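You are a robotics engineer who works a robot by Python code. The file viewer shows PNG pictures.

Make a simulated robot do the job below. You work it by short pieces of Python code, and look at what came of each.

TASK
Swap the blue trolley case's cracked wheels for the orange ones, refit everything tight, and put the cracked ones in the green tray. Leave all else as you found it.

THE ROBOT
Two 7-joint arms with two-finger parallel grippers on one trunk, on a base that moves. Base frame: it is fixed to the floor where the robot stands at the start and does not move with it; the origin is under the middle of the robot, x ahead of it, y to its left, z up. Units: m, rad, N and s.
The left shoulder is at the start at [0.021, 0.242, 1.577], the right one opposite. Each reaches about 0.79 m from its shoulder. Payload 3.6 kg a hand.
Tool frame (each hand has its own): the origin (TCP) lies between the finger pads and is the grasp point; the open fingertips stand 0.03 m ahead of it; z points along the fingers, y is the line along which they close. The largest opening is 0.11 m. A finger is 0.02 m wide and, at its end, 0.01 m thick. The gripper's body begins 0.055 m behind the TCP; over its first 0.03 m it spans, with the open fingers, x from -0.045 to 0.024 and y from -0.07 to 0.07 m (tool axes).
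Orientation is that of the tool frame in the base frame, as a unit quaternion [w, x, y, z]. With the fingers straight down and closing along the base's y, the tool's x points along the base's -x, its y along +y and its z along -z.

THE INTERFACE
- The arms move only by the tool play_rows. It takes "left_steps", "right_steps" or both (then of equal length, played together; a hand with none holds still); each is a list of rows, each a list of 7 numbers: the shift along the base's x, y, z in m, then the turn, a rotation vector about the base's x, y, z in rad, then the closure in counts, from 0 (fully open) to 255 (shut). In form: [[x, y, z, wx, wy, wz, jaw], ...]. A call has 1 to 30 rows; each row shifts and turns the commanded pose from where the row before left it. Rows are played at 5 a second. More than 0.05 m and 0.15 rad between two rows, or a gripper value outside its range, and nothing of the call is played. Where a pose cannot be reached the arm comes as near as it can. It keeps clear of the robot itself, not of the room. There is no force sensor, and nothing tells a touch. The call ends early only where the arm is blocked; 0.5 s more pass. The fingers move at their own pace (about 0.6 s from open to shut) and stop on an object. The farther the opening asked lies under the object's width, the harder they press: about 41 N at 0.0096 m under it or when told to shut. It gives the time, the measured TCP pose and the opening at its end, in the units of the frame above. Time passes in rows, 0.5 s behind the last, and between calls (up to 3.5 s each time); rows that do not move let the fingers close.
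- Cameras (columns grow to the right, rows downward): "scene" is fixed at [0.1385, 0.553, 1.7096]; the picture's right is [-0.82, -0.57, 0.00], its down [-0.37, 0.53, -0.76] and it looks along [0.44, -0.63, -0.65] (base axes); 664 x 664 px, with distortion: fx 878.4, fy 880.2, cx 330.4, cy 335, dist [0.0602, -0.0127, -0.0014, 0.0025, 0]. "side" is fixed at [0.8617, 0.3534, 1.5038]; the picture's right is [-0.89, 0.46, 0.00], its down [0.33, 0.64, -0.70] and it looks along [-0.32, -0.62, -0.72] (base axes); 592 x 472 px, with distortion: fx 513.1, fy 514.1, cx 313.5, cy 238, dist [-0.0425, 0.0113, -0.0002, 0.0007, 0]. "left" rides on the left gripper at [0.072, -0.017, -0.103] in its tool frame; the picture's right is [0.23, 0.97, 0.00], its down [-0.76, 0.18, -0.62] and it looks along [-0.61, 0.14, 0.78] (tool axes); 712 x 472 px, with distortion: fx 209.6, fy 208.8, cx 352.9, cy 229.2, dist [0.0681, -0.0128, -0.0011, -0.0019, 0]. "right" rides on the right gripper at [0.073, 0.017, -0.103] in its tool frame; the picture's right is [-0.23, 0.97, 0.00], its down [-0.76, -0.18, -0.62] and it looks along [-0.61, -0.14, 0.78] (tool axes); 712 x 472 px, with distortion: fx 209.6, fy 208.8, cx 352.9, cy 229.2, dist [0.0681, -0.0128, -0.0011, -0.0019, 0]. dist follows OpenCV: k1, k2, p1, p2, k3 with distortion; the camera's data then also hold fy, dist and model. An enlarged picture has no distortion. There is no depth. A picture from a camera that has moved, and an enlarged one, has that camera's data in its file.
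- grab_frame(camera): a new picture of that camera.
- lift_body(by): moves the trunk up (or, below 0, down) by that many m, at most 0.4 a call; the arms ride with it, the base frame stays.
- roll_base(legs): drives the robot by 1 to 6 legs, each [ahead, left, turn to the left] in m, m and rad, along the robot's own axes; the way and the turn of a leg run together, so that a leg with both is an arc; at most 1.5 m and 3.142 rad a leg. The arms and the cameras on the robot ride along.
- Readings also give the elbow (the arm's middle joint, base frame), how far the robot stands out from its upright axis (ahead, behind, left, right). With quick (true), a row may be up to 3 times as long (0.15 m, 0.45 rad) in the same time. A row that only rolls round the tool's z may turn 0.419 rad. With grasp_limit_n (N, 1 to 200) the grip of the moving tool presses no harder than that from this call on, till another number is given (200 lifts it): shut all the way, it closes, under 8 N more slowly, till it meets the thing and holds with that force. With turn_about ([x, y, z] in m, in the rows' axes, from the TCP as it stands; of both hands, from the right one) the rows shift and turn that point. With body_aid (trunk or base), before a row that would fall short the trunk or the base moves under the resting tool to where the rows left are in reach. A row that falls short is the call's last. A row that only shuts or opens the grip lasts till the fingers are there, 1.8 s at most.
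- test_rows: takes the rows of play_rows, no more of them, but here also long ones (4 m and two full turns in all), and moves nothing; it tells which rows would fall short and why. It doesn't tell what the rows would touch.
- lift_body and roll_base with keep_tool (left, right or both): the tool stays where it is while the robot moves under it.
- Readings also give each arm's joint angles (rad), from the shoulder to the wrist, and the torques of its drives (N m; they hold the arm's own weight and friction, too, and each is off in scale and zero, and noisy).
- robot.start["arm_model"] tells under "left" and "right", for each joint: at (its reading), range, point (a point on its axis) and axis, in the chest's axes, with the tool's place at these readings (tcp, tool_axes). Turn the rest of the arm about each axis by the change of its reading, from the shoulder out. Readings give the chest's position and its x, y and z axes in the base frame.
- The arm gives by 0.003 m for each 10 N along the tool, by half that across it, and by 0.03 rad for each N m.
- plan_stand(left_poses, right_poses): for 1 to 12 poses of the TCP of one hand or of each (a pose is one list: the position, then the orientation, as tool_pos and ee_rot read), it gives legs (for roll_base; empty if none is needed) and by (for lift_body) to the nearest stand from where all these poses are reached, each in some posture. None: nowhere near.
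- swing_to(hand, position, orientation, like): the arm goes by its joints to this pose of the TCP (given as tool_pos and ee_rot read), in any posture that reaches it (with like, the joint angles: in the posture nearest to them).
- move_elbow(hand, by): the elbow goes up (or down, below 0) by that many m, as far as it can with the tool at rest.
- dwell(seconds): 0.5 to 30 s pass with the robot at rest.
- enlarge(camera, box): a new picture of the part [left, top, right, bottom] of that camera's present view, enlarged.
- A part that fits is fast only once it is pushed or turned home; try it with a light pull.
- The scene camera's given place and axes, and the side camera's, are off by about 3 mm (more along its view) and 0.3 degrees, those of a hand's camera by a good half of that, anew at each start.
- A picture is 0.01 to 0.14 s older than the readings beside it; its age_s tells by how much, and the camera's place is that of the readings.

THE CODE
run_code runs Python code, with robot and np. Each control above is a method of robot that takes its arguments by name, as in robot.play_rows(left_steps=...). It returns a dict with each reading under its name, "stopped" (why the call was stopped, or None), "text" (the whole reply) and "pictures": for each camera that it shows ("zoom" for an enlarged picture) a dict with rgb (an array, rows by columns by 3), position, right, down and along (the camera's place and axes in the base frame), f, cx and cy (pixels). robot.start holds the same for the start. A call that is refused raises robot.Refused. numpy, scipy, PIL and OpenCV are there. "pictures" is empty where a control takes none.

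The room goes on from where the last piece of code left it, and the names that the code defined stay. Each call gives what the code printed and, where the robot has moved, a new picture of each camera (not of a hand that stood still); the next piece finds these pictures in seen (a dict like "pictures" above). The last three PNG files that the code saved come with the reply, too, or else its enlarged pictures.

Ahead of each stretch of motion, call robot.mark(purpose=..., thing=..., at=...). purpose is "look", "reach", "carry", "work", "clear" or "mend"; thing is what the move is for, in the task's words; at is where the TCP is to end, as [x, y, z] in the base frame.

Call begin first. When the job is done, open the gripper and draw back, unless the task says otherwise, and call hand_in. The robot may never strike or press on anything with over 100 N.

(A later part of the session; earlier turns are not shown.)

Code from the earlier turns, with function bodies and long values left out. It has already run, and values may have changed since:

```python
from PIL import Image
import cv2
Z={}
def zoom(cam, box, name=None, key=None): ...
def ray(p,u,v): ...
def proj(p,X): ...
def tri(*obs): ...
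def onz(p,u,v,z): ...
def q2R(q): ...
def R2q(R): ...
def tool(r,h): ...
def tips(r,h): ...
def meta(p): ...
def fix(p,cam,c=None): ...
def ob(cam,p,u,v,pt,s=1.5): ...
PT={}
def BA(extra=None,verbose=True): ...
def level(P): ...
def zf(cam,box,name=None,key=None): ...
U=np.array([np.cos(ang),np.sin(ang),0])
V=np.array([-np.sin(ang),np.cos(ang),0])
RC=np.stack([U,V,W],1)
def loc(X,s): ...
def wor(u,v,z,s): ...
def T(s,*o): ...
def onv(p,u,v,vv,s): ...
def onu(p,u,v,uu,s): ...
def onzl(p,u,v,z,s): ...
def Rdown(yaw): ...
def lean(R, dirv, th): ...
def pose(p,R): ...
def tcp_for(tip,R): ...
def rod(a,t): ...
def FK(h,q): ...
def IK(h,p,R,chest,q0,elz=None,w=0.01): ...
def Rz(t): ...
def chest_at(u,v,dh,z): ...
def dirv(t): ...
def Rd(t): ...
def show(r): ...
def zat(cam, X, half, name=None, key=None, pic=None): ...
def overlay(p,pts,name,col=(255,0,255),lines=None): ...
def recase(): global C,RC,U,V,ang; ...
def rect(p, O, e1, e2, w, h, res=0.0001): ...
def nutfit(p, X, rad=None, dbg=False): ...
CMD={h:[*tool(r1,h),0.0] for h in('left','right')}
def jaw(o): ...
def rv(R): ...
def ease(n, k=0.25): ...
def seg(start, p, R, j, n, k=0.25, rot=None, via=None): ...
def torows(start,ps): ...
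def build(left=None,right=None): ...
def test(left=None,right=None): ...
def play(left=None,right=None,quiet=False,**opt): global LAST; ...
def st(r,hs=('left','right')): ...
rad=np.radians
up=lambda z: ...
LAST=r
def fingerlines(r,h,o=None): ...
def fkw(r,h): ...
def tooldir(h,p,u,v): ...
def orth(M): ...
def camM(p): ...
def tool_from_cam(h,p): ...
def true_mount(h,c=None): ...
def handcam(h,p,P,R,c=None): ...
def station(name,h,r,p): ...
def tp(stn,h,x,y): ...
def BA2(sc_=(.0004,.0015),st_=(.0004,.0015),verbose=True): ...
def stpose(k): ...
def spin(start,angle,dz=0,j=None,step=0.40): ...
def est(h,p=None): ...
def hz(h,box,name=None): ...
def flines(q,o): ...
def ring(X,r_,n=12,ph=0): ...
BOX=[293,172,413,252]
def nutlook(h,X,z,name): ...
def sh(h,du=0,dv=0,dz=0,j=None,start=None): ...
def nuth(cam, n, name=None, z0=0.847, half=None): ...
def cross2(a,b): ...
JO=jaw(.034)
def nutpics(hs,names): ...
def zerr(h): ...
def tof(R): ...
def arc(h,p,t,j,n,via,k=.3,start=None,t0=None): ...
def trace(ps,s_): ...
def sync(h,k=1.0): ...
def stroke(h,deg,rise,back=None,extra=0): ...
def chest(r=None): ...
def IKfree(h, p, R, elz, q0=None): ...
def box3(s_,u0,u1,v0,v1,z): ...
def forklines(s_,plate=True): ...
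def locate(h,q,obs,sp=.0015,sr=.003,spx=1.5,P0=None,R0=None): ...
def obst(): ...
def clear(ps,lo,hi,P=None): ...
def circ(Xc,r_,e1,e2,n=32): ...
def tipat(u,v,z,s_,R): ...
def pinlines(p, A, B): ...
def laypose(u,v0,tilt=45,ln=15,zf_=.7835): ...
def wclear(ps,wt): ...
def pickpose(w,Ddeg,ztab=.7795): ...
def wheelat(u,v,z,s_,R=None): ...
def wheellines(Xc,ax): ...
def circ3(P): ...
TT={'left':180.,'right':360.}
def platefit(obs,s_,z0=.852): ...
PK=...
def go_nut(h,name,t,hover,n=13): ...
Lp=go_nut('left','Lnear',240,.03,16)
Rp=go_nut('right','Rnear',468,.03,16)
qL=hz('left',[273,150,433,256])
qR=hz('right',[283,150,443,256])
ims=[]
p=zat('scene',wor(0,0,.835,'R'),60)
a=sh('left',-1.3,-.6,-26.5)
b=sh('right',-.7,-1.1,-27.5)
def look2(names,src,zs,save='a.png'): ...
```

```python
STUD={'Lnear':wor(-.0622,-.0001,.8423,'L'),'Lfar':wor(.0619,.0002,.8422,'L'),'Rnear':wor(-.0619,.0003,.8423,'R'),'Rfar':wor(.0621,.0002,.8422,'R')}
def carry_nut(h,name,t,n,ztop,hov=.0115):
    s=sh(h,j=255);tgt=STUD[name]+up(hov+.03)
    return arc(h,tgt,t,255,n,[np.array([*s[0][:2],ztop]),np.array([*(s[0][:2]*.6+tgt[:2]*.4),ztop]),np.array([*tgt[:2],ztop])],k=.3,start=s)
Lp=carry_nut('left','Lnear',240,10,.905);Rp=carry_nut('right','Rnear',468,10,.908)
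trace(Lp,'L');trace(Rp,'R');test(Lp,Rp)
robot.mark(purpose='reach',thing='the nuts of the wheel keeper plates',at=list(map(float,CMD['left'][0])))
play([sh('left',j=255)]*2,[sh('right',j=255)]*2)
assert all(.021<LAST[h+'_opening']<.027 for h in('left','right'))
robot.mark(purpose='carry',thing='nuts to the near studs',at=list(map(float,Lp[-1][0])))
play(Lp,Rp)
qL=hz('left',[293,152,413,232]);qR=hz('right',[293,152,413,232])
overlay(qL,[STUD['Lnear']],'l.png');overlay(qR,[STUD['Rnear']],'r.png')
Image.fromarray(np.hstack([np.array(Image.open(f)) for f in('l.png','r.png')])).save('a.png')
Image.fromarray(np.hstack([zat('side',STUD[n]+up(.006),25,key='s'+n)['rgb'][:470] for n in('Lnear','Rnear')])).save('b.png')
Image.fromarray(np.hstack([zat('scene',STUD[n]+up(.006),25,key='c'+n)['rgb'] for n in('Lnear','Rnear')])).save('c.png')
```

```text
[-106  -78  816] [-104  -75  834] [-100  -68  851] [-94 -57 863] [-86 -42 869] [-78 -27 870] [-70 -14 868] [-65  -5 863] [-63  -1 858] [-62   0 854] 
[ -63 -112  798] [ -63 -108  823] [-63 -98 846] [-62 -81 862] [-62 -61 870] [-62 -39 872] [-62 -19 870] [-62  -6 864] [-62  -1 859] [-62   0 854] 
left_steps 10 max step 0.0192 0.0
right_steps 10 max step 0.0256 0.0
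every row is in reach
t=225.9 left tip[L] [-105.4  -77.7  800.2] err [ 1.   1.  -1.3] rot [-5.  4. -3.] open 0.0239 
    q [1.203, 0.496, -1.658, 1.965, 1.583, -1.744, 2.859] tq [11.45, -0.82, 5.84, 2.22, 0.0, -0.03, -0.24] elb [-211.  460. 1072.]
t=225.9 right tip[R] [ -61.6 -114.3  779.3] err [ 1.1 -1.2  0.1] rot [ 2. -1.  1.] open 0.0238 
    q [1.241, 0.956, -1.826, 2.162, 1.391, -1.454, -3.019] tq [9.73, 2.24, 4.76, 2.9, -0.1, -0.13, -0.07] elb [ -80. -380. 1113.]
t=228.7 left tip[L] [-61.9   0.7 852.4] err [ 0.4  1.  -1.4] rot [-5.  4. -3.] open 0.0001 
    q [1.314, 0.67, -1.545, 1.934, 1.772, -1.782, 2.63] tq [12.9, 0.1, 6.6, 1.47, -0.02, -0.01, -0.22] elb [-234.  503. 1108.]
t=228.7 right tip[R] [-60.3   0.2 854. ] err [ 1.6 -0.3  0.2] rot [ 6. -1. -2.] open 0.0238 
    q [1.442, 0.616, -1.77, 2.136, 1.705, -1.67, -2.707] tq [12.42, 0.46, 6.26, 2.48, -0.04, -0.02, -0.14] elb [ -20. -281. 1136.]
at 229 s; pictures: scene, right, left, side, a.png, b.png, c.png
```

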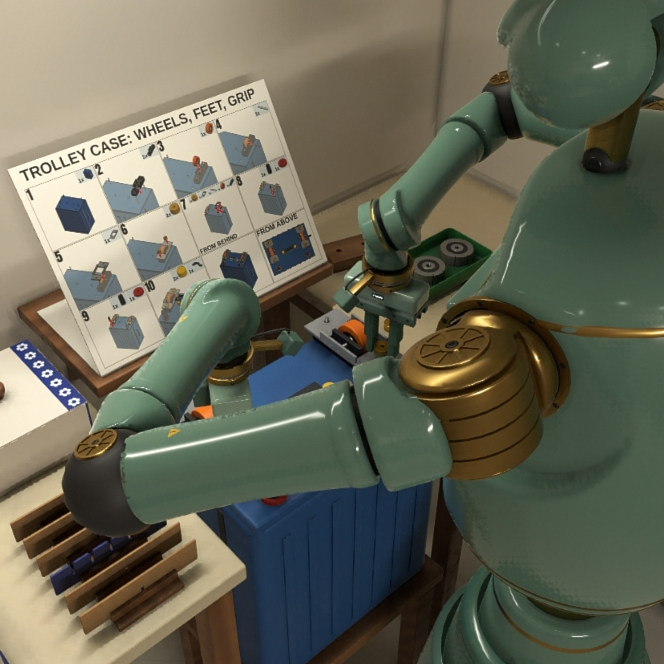

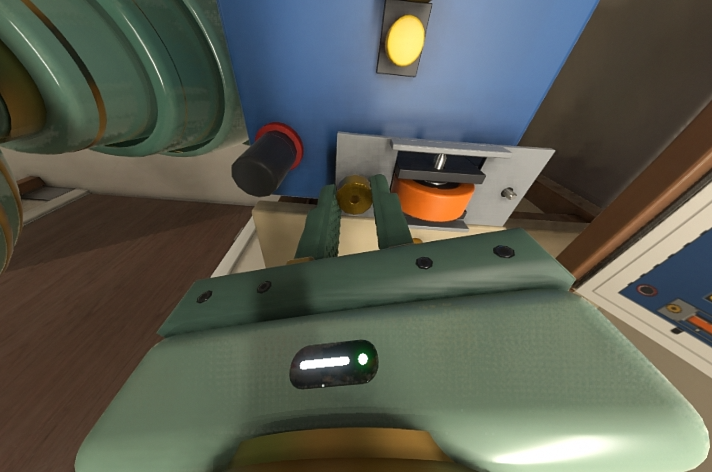

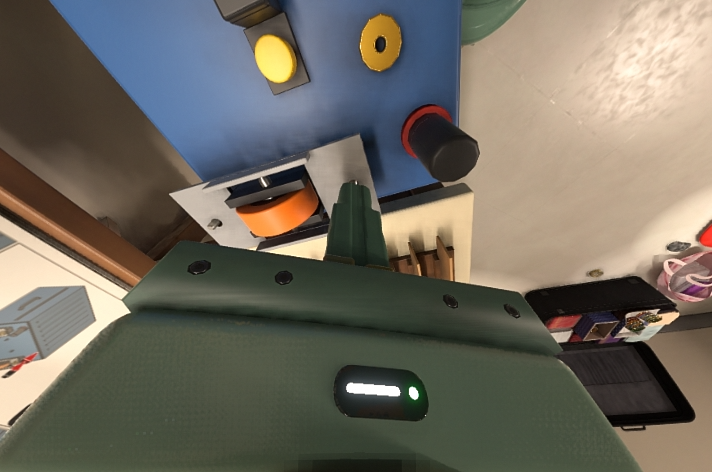

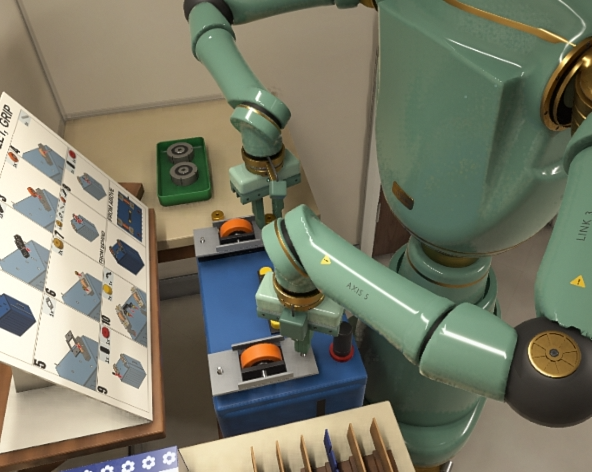

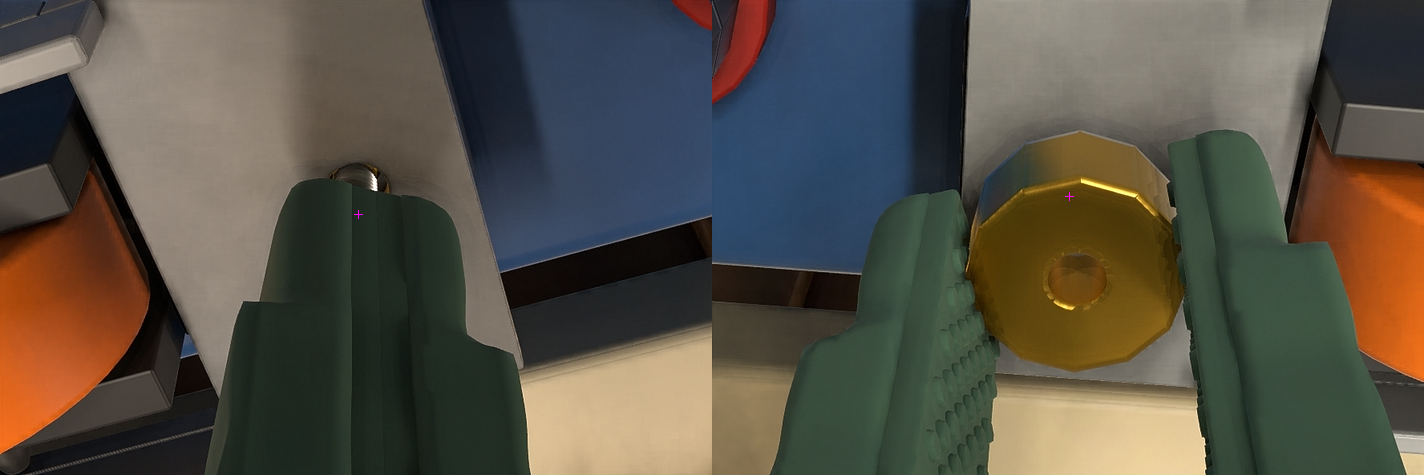

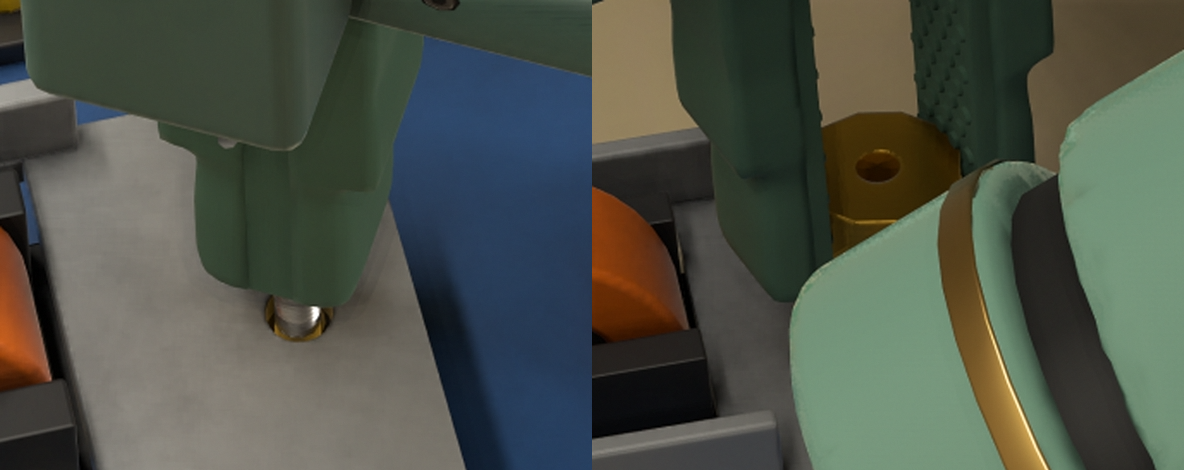

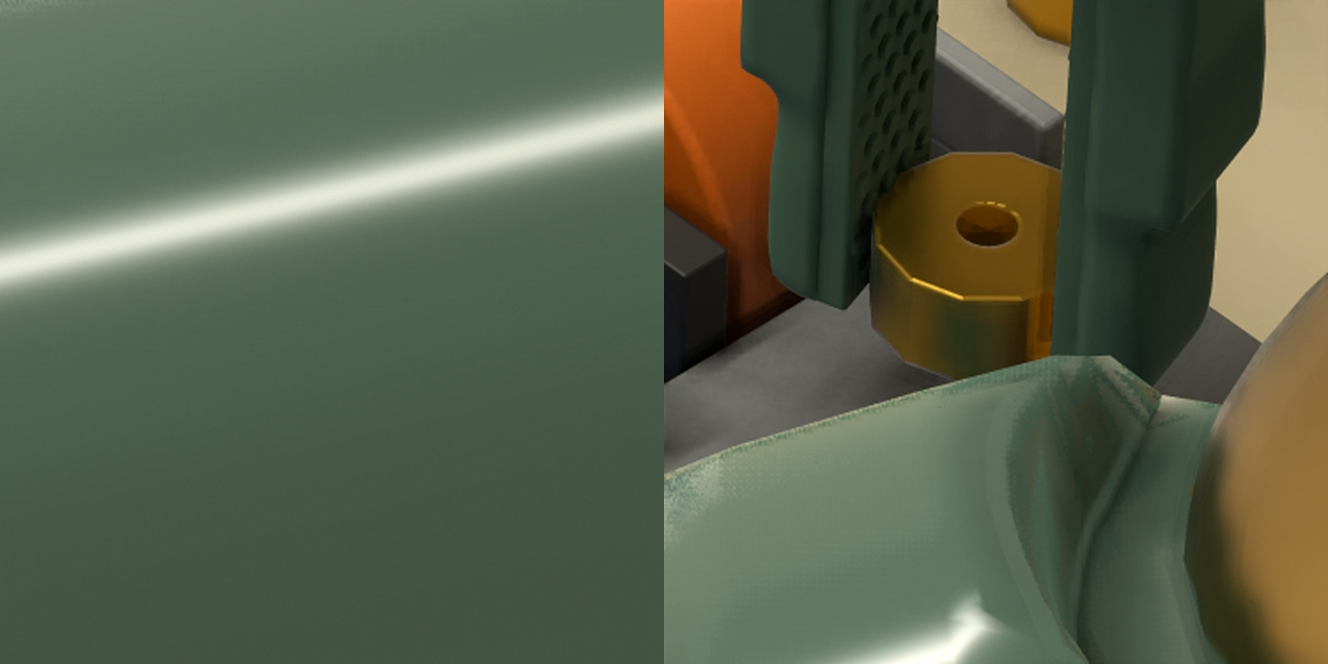

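```python
q=hz('left',[320,0,440,80],'a.png');Z['lost']=q
X=onz(q,365,262,.8115);print((loc(X,'L')*1000).round(1))
X,r_,ph,im=nutfit(q,X);print((loc(X,'L')*1000).round(1),r_,ph);Image.fromarray(im).save('fit.png')
zat('scene',PK['Lfar']+up(.01),70,'b.png')
zat('side',PK['Lnear']+up(.01),60,'c.png')
print(LAST['text'])
```

```text
[-101.5  -69.8  811.5]
[-101.1  -70.5  811.5] 12.48 17.2
time_s: 228.7
left_tool_pos: [0.6867, -0.0173, 0.8824]
left_ee_rot: [-0.003, -0.393, 0.92, -0.001]
left_opening: 0.0001
left_joint angles: [1.314, 0.67, -1.545, 1.934, 1.772, -1.782, 2.63]
left_joint torques: [12.9, 0.1, 6.6, 1.47, -0.02, -0.01, -0.22]
left_elbow: [0.5736, 0.2482, 1.1082]
right_tool_pos: [0.6242, -0.2813, 0.884]
right_ee_rot: [-0.001, 0.68, 0.733, 0.003]
right_opening: 0.0238
right_joint angles: [1.442, 0.616, -1.77, 2.136, 1.705, -1.67, -2.707]
right_joint torques: [12.42, 0.46, 6.26, 2.48, -0.04, -0.02, -0.14]
right_elbow: [0.5977, -0.564, 1.1364]
left joints allow a turn about the tool's z of: [5.76, -0.349]
right joints allow a turn about the tool's z of: [5.76, -0.349]
trunk travel left (down, up): [-0.324, 0.439]
robot x, y, heading: [0.2698, -0.1656, 0.006]
stands out: [0.476, 0.301, 0.473, 0.464]
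chest position: [0.3163, -0.1671, 1.2101]
chest axes: [[0.9918, 0.0048, -0.1276], [-0.0049, 1.0, 0.0], [0.1276, 0.0006, 0.9918]]
at 229 s; pictures: fit.png, b.png, c.png
```

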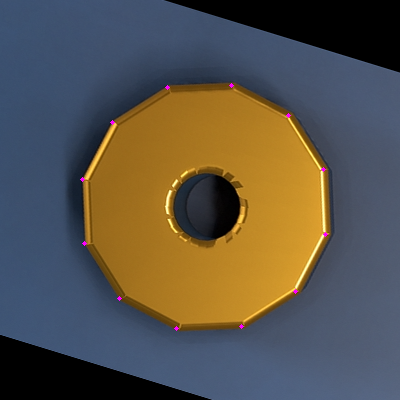

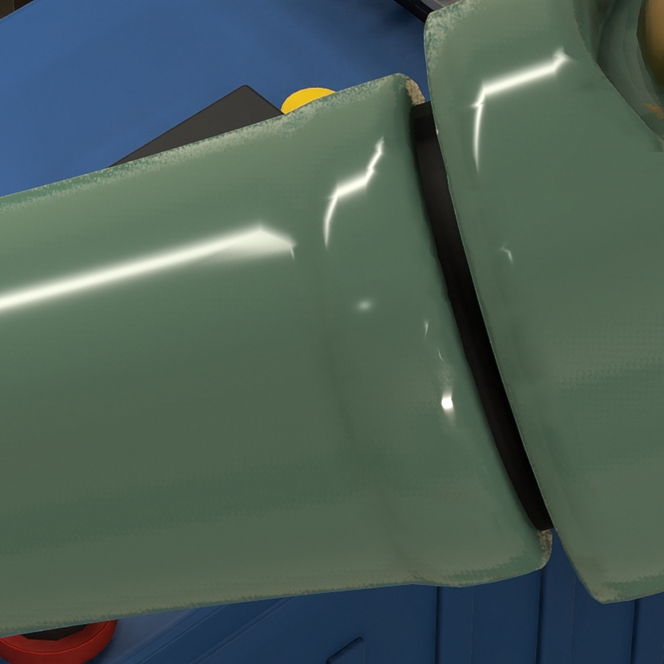

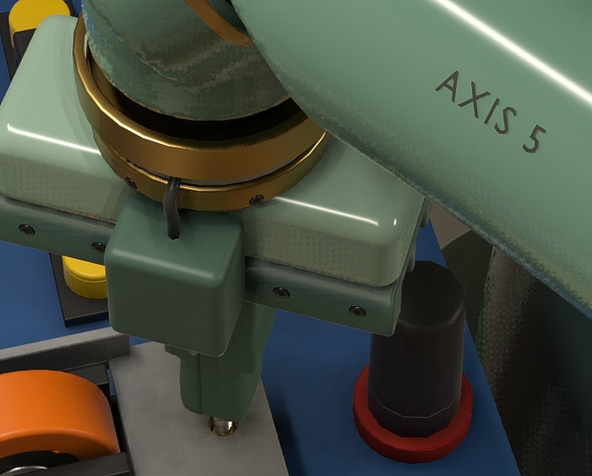

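```python
PK['Lnear']=wor(-.1011,-.0705,.798,'L')
s=CMD['left'];tgt=PK['Lnear']+up(.030+.007)
Lp=arc('left',tgt,242.2,JO,10,[s[0]+up(.012),np.array([*tgt[:2],.905]),np.array([*tgt[:2],.88])],k=.3)
Lp=[(p,R,max(JO,255-(i+1)*(255-JO)/4)) for i,(p,R,j) in enumerate(Lp)]
trace(Lp,'L');print(clear(Lp,[-.012,-.03,-.05],[.012,.03,.03]))
robot.mark(purpose='mend',thing='the nut that slipped',at=list(map(float,tgt)))
play(Lp);TT['left']=242.2
o=look2(('Lnear',None),PK,(.8115,None))
```

```text
[-63  -1 856] [-66  -6 860] [-72 -18 863] [-81 -34 864] [-89 -49 861] [-95 -60 853] [-99 -67 841] [-101  -70  827] [-101  -70  814] [-101  -70  805] 
[9, 12, 8, 7, 7, 13, 18, 20, 21, 21]
t=231.3 left tip[L] [-100.6  -70.7  803.9] err [ 0.6 -0.  -1.1] rot [-4.  5. -3.] open 0.034 
    q [1.203, 0.511, -1.637, 1.96, 1.595, -1.754, 2.873] tq [11.59, -0.23, 6.03, 2.1, -0.1, -0.04, -0.28] elb [-215.  460. 1071.]
left Lnear [-101.3  -71.   811.5] r 12.09 ph 17.1 nut in tool [ 0.9   0.51 22.43] nut-tool uv [-0.97 -0.61] tipz 803.9
at 231 s; pictures: scene, left, side, a.png, fit.png
```

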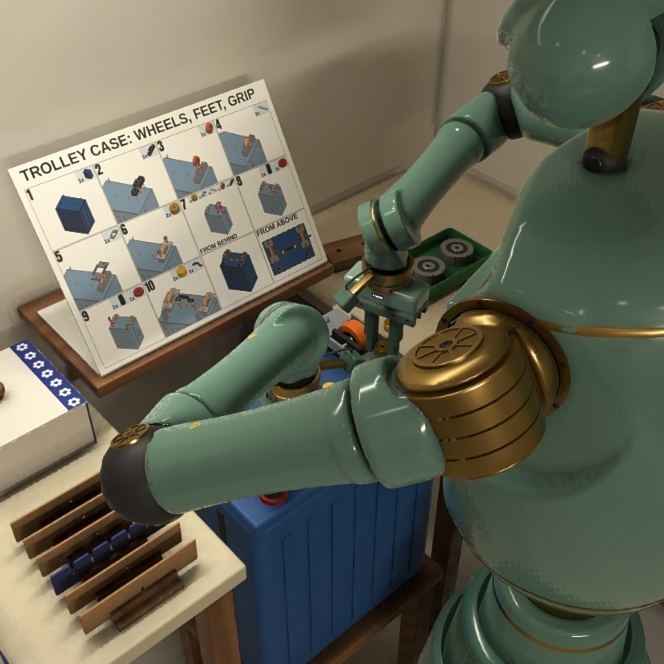

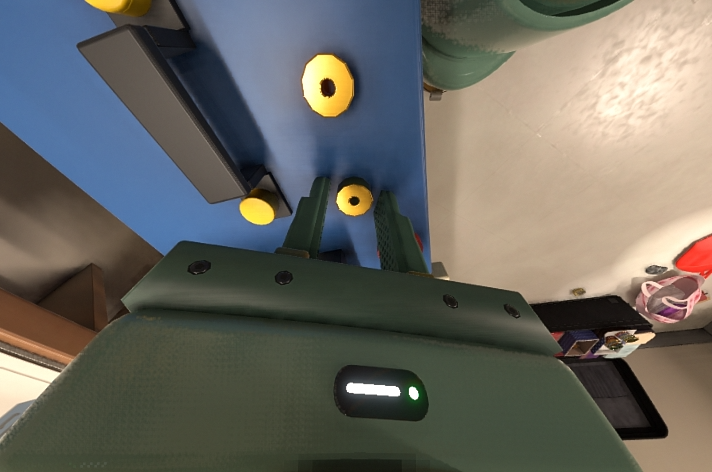

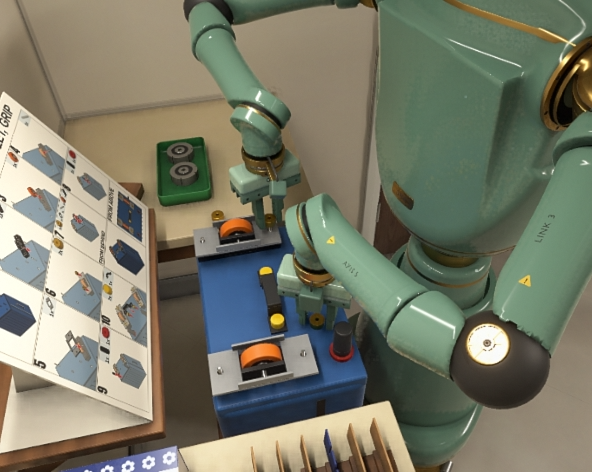

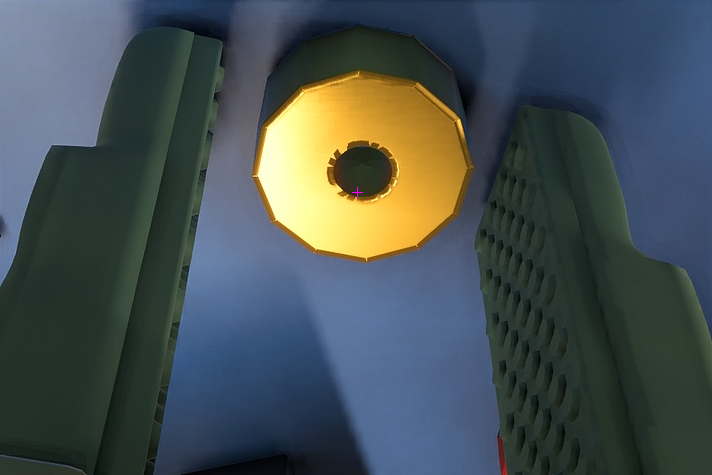

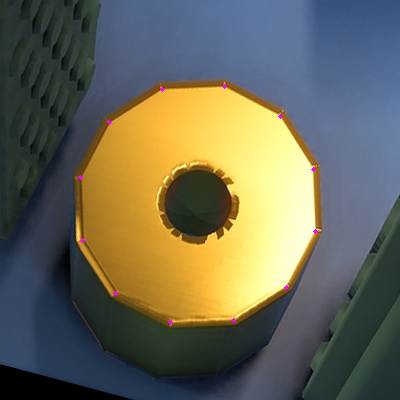

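```python
a=sh('left',-.7,-.6,-4.2)
play([a,a,(a[0],a[1],255),(a[0],a[1],255)])
o=look2(('Lnear',None),PK,(.8115,None))
zat('side',PK['Lnear']+up(.012),25,'b.png');
```

```text
t=232.6 left tip[L] [-101.8  -71.1  799.6] err [ 0.   0.  -1.2] rot [-3.  0. -3.] open 0.0238 
    q [1.192, 0.511, -1.639, 1.955, 1.583, -1.747, 2.868] tq [11.42, -0.72, 5.76, 2.05, -0.09, -0.05, -0.22] elb [-213.  461. 1070.]
left Lnear [-101.9  -71.5  811.5] r 12.02 ph 17.4 nut in tool [ 0.51 -0.08 17.98] nut-tool uv [-0.2  -0.54] tipz 799.5
at 233 s; pictures: scene, left, side, a.png, fit.png, b.png
```

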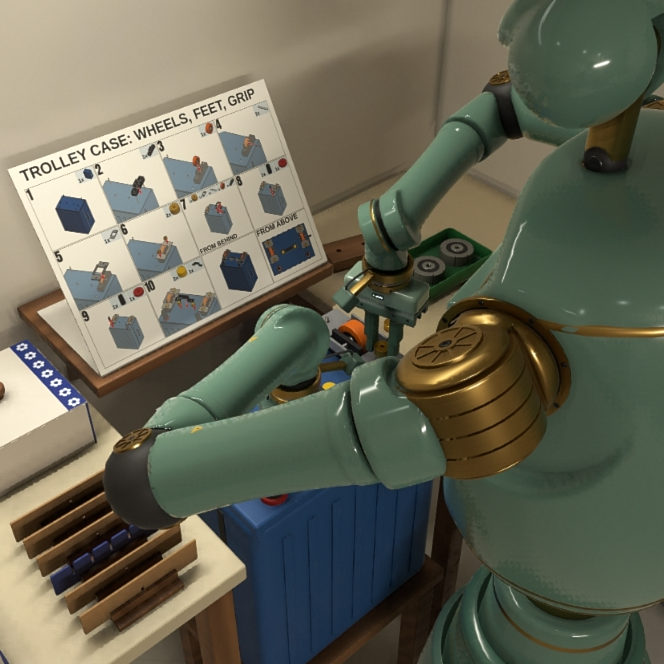

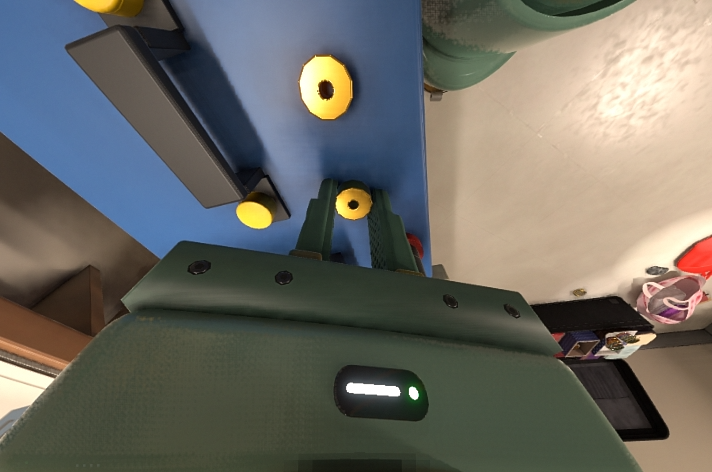

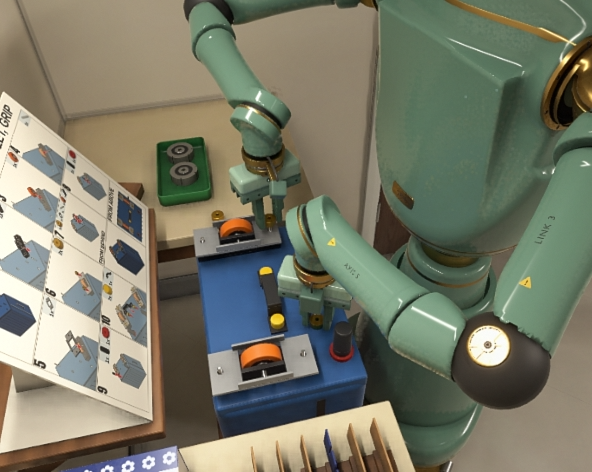

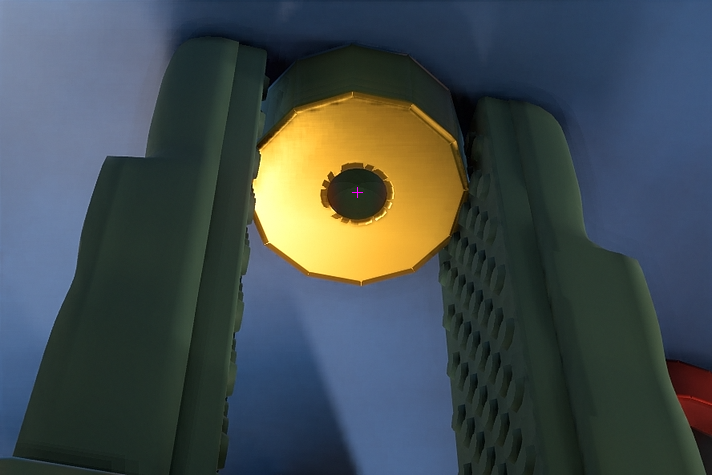

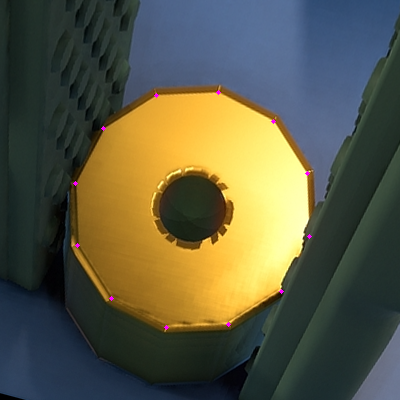

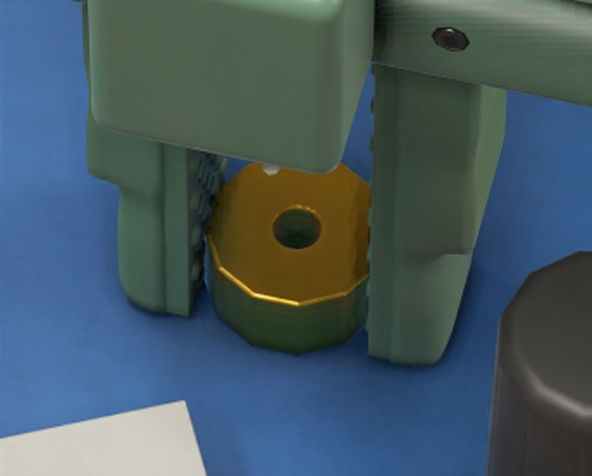

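```python
def nut_in_tool(h,zt=.019):
    q=hz(h,BOX);X0=q['P']+q['R']@np.array([0,0,zt]);X,r_,ph,im=nutfit(q,X0)
    return ((X-q['P'])@q['R']*1000).round(2),r_,ph,q,im
s=CMD['left'];tgt=STUD['Lnear']+up(.0115+.03)
first=[sh('left',dz=2),sh('left',dz=6),sh('left',dz=12)]
rest=arc('left',tgt,242.2,255,12,[np.array([*s[0][:2],.903]),np.array([*(s[0][:2]*.6+tgt[:2]*.4),.903]),np.array([*tgt[:2],.903])],k=.35,start=first[-1])
trace(first+rest,'L')
robot.mark(purpose='carry',thing='nut to the left near stud',at=list(map(float,tgt)))
play(first,quiet=True);n,r_,ph,q,im=nut_in_tool('left',.018);print(n,r_,ph,LAST['left_opening'])
assert LAST['left_opening']>.022 and abs(n[0]-.5)<1
play(rest);n,r_,ph,q,im=nut_in_tool('left',.018);print(n,r_,ph)
qL=hz('left',[293,152,413,232]);qR=hz('right',[293,152,413,232])
overlay(qL,[STUD['Lnear']],'l.png');overlay(qR,[STUD['Rnear']],'r.png')
Image.fromarray(np.hstack([np.array(Image.open(f)) for f in('l.png','r.png')])).save('a.png')
Image.fromarray(np.hstack([zat('side',STUD[n]+up(.006),25,key='s'+n)['rgb'][:470] for n in('Lnear','Rnear')])).save('b.png')
```

```text
[-102  -71  803] [-102  -71  807] [-102  -71  813] [-102  -71  822] [-101  -69  834] [-99 -66 846] [-95 -59 857] [-90 -50 864] [-83 -38 868] [-77 -26 869] [-71 -15 867] [-66  -7 864] [-64  -3 861] [-62  -1 857] [-62   0 854] 
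[ 0.5  -0.07 18.  ] 12.02 17.4 0.0238
t=236.3 left tip[L] [-61.7  -0.7 853.7] err [ 0.6 -0.5 -0.1] rot [-2.  3. -3.] open 0.0 
    q [1.318, 0.668, -1.555, 1.93, 1.768, -1.773, 2.667] tq [12.54, -0.09, 6.4, 1.47, -0.05, -0.04, -0.19] elb [-228.  502. 1112.]
[ 6.42 -0.53 18.02] 10.82 20.3
at 236 s; pictures: scene, left, side, r.png, a.png, b.png
```

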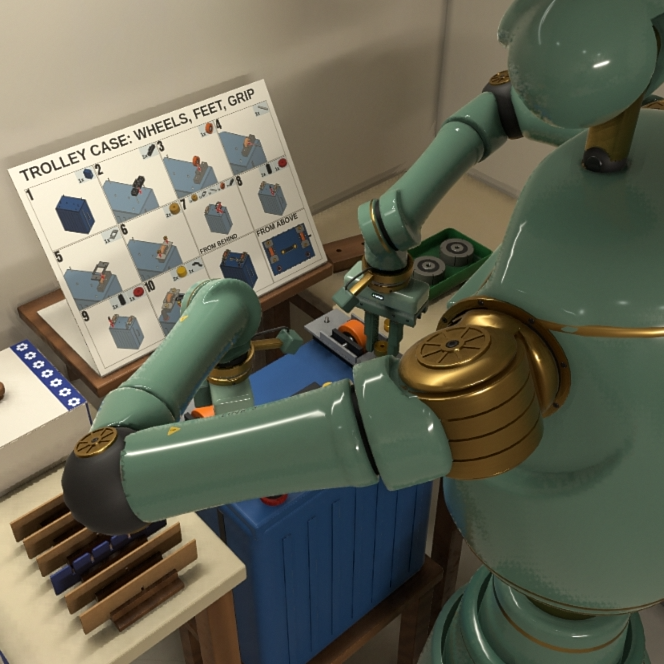

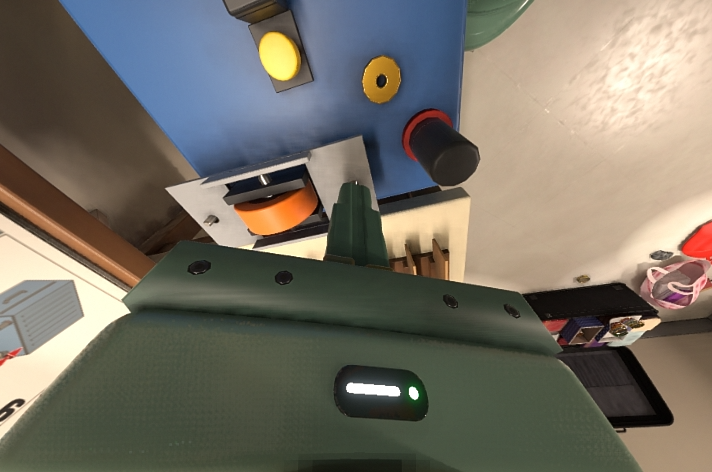

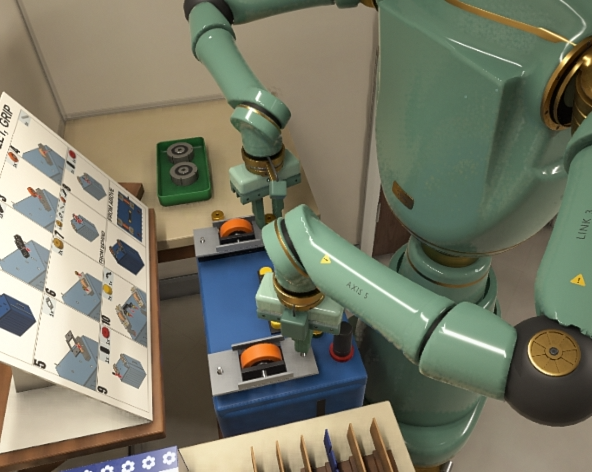

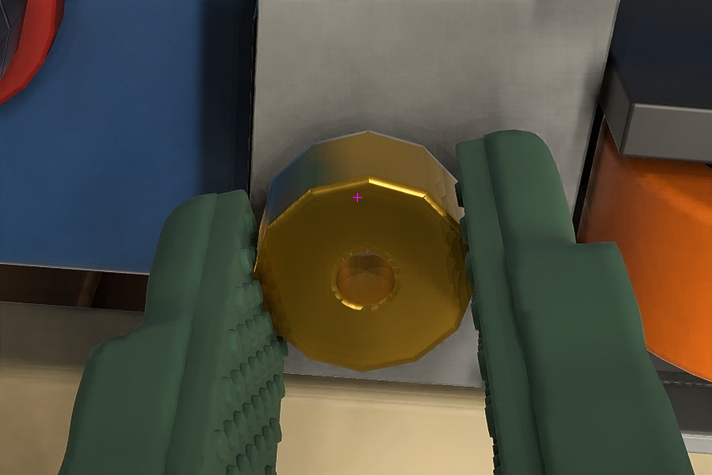

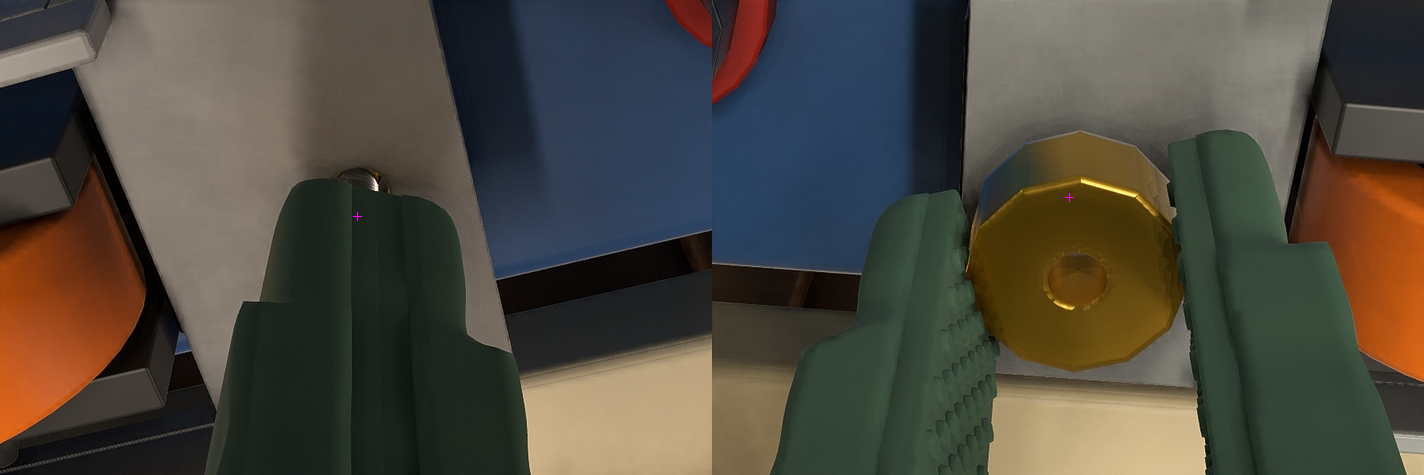

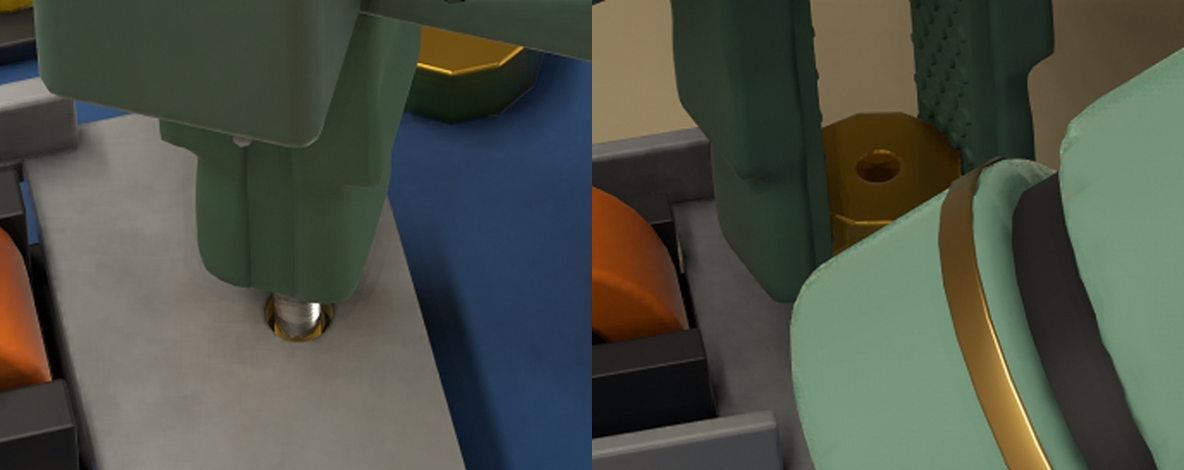

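```python
q=hz('left',[322,40,442,120],'a.png')
X=onz(q,355,235,.8115);X,r_,ph,im=nutfit(q,X);print((loc(X,'L')*1000).round(1),r_,ph);Image.fromarray(im).save('fit.png')
zat('side',X,50,'b.png');XL=X;phL=ph
print(LAST['text'])
```

```text
[-96.4 -55.3 811.5] 12.54 15.1
time_s: 236.3
left_tool_pos: [0.6865, -0.0188, 0.8837]
left_ee_rot: [-0.002, -0.41, 0.912, 0.0]
left_opening: 0.0
left_joint angles: [1.318, 0.668, -1.555, 1.93, 1.768, -1.773, 2.667]
left_joint torques: [12.54, -0.09, 6.4, 1.47, -0.05, -0.04, -0.19]
left_elbow: [0.5792, 0.2457, 1.1122]
right_tool_pos: [0.6242, -0.2813, 0.8841]
right_ee_rot: [-0.001, 0.68, 0.733, 0.003]
right_opening: 0.0238
right_joint angles: [1.44, 0.616, -1.77, 2.135, 1.703, -1.669, -2.709]
right_joint torques: [12.47, 0.04, 6.08, 2.24, 0.02, -0.14, -0.18]
right_elbow: [0.5977, -0.564, 1.1364]
left joints allow a turn about the tool's z of: [5.76, -0.349]
trunk travel left (down, up): [-0.324, 0.439]
robot x, y, heading: [0.2698, -0.1656, 0.006]
stands out: [0.476, 0.301, 0.473, 0.464]
chest position: [0.3152, -0.1659, 1.2104]
chest axes: [[0.9919, 0.0048, -0.127], [-0.0049, 1.0, 0.0], [0.127, 0.0006, 0.9919]]
at 236 s; pictures: a.png, fit.png, b.png
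```

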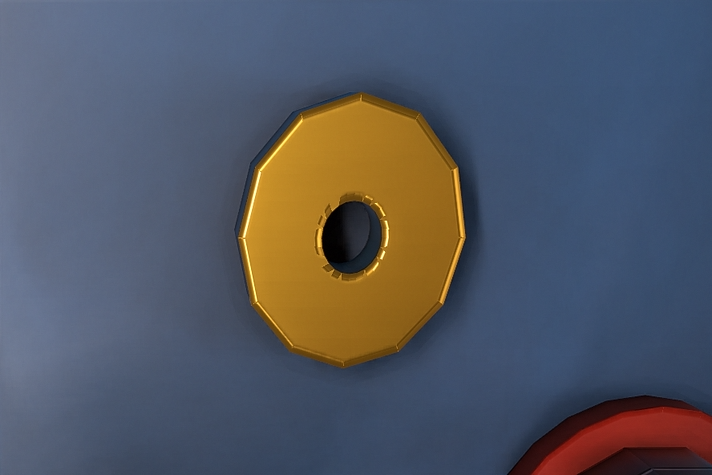

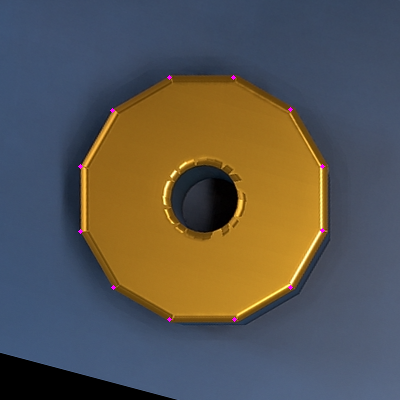

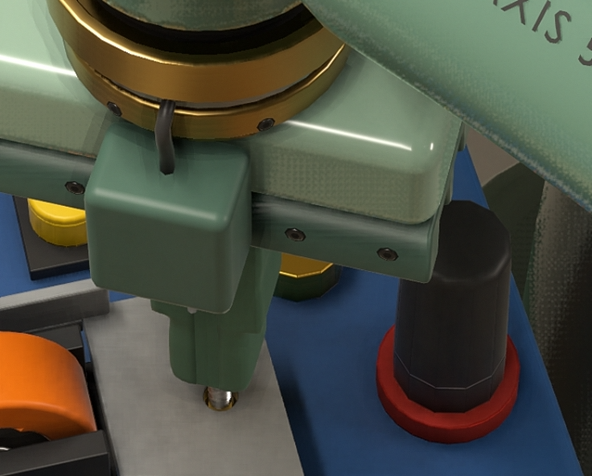

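```python
q=hz('left',[332,40,512,160]);F=wor(-.126,-.012,0,'L')
def fingerbox(X,t,o,th=.010,z=.8):
    R=Rd(rad(t));return [[np.array([*X[:2],z])+R[:,0]*x+R[:,1]*s_*y for x,y in[(-.01,o/2),(.01,o/2),(.01,o/2+th),(-.01,o/2+th),(-.01,o/2)]] for s_ in(-1,1)]
L=[circ(F+up(.805),.017,U,V),circ(F+up(.798),.017,U,V),circ(F+up(.868),.012,U,V)]+fingerbox(XL,210,.033)+fingerbox(XL,180,.033)
overlay(q,[],'a.png',lines=L)
p=zat('side',wor(-.115,-.03,.82,'L'),40);overlay(p,[],'b.png',lines=L)
```

```text
at 236 s; pictures: a.png, b.png
```

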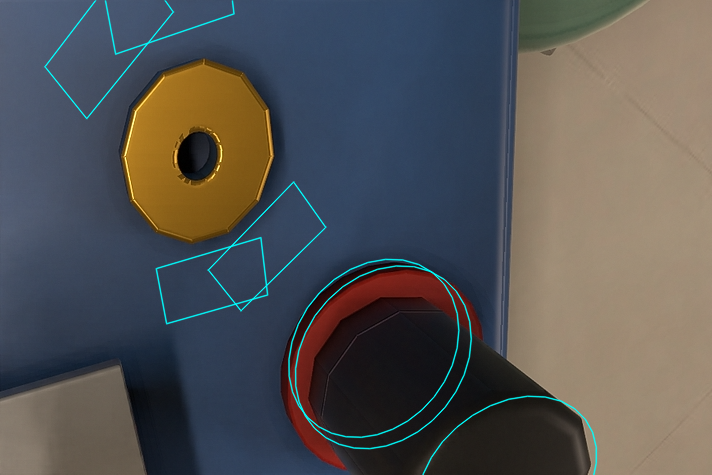

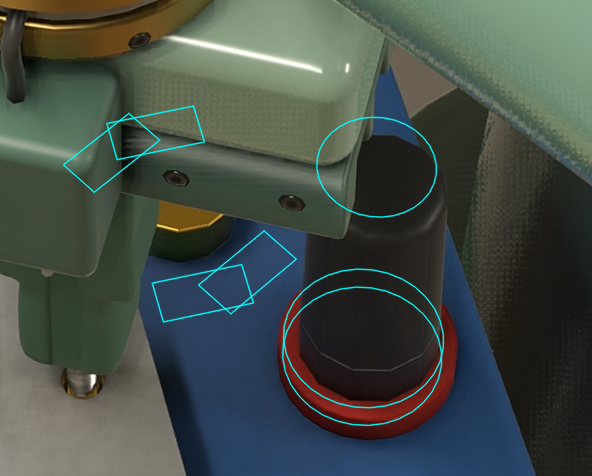

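```python
PK['Lnear']=wor(-.0964,-.0553,.798,'L')
s=CMD['left'];tgt=wor(-.0968,-.0556,.798+.030+.007,'L')
Lp=arc('left',tgt,210.2,JO,10,[s[0]+up(.008),np.array([*tgt[:2],.90]),np.array([*tgt[:2],.875])],k=.3)
Lp=[(p,R,max(jaw(.033),255-(i+1)*(255-JO)/4)) for i,(p,R,j) in enumerate(Lp)]
trace(Lp,'L');print(clear(Lp,[-.011,-.03,-.05],[.011,.03,.03]))
robot.mark(purpose='mend',thing='the nut that slipped',at=list(map(float,tgt)))
play(Lp);TT['left']=210.2
o=look2(('Lnear',None),PK,(.8115,None))
```

```text
[-63  -1 855] [-65  -5 858] [-71 -14 860] [-79 -27 860] [-86 -38 857] [-92 -47 849] [-95 -53 838] [-96 -55 825] [-97 -56 813] [-97 -56 805] 
[9, 11, 12, 5, 4, 6, 8, 9, 9, 9]
t=238.7 left tip[L] [-96.1 -55.8 804.9] err [ 0.8 -0.1 -0.1] rot [-3.  3. -1.] open 0.0328 
    q [1.178, 0.552, -1.595, 1.96, 1.597, -1.77, 2.274] tq [11.36, 0.15, 6.13, 2.54, -0.08, 0.05, -0.18] elb [-222.  471. 1066.]
left Lnear [-96.1 -55.7 811.5] r 12.04 ph 15.0 nut in tool [-0.7  -0.15 23.39] nut-tool uv [0.6  0.15] tipz 804.9
at 239 s; pictures: scene, left, side, a.png, fit.png
```

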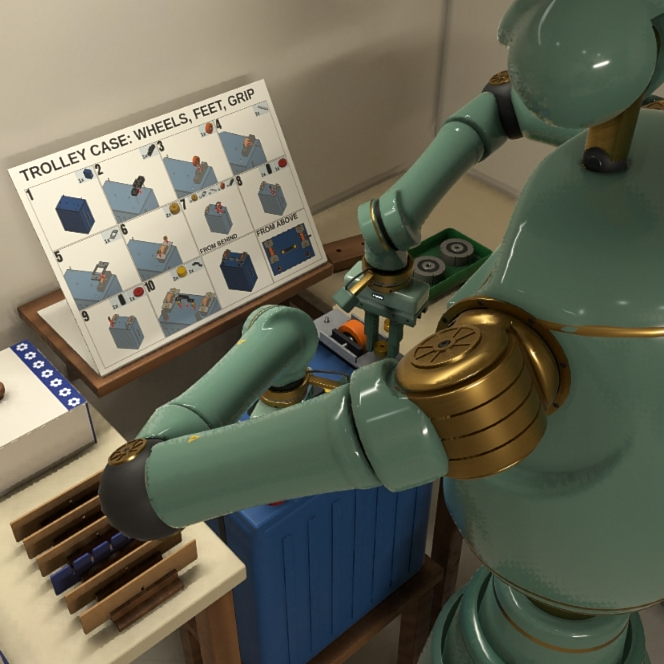

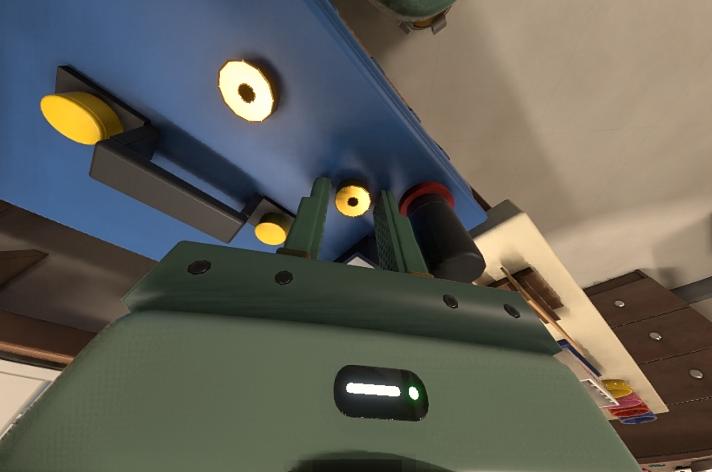

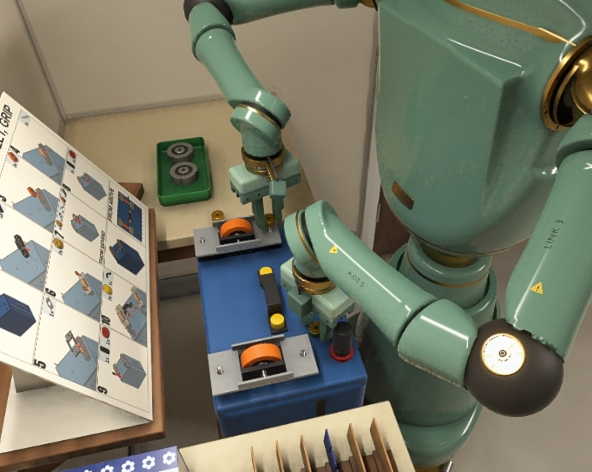

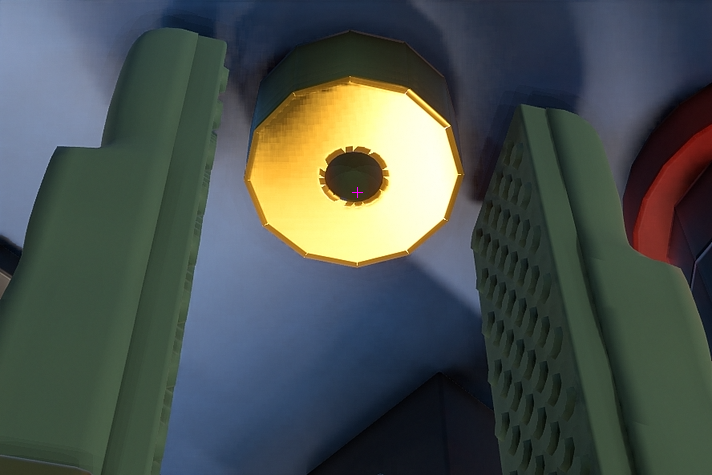

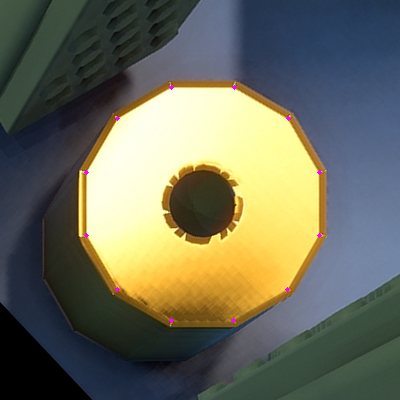

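```python
a=sh('left',.3,.1,-4.5)
play([a,a,(a[0],a[1],255),(a[0],a[1],255)],grasp_limit_n=200)
n0,r_,ph,q,im=nut_in_tool('left',.018);print(n0,r_,ph)
robot.mark(purpose='carry',thing='nut to the left near stud',at=list(map(float,STUD['Lnear']+up(.04))))
ims=[q['rgb']]
for dz in(26,26):
    play(seg(CMD['left'],*sh('left',dz=dz),5));n,r_,ph,q,im=nut_in_tool('left',.018);print(n,r_,ph);ims.append(q['rgb'])
    if LAST['left_opening']<.022 or abs(n[0]-n0[0])>.5: break
Image.fromarray(np.hstack([i[:,150:560] for i in ims])).save('a.png')
```

```text
t=239.9 left tip[L] [-95.8 -56.3 800.5] err [ 0.8 -0.7 -0. ] rot [-1.  4.  1.] open 0.0238 
    q [1.169, 0.55, -1.595, 1.948, 1.587, -1.763, 2.265] tq [11.53, -0.82, 5.8, 2.24, -0.02, 0.07, -0.22] elb [-224.  471. 1065.]
[ 0.8  -0.03 18.  ] 12.34 15.1
t=241.3 left tip[L] [-96.8 -56.6 826.5] err [-0.2 -1.  -0. ] rot [-3.  3. -1.] open 0.0238 
    q [1.229, 0.559, -1.592, 2.002, 1.663, -1.805, 2.314] tq [12.16, -0.8, 6.04, 1.99, -0.01, -0.08, -0.21] elb [-216.  474. 1082.]
[ 0.31 -0.   18.  ] 11.91 14.7
t=242.8 left tip[L] [-96.5 -56.1 851.6] err [ 0.1 -0.5 -0.9] rot [-3.  3.  1.] open 0.0238 
    q [1.293, 0.565, -1.587, 2.044, 1.744, -1.84, 2.358] tq [12.6, 0.39, 6.52, 2.03, 0.05, -0.11, -0.27] elb [-212.  481. 1095.]
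[ 0.31 -0.   18.  ] 11.91 14.7
at 243 s; pictures: scene, left, side, a.png
```

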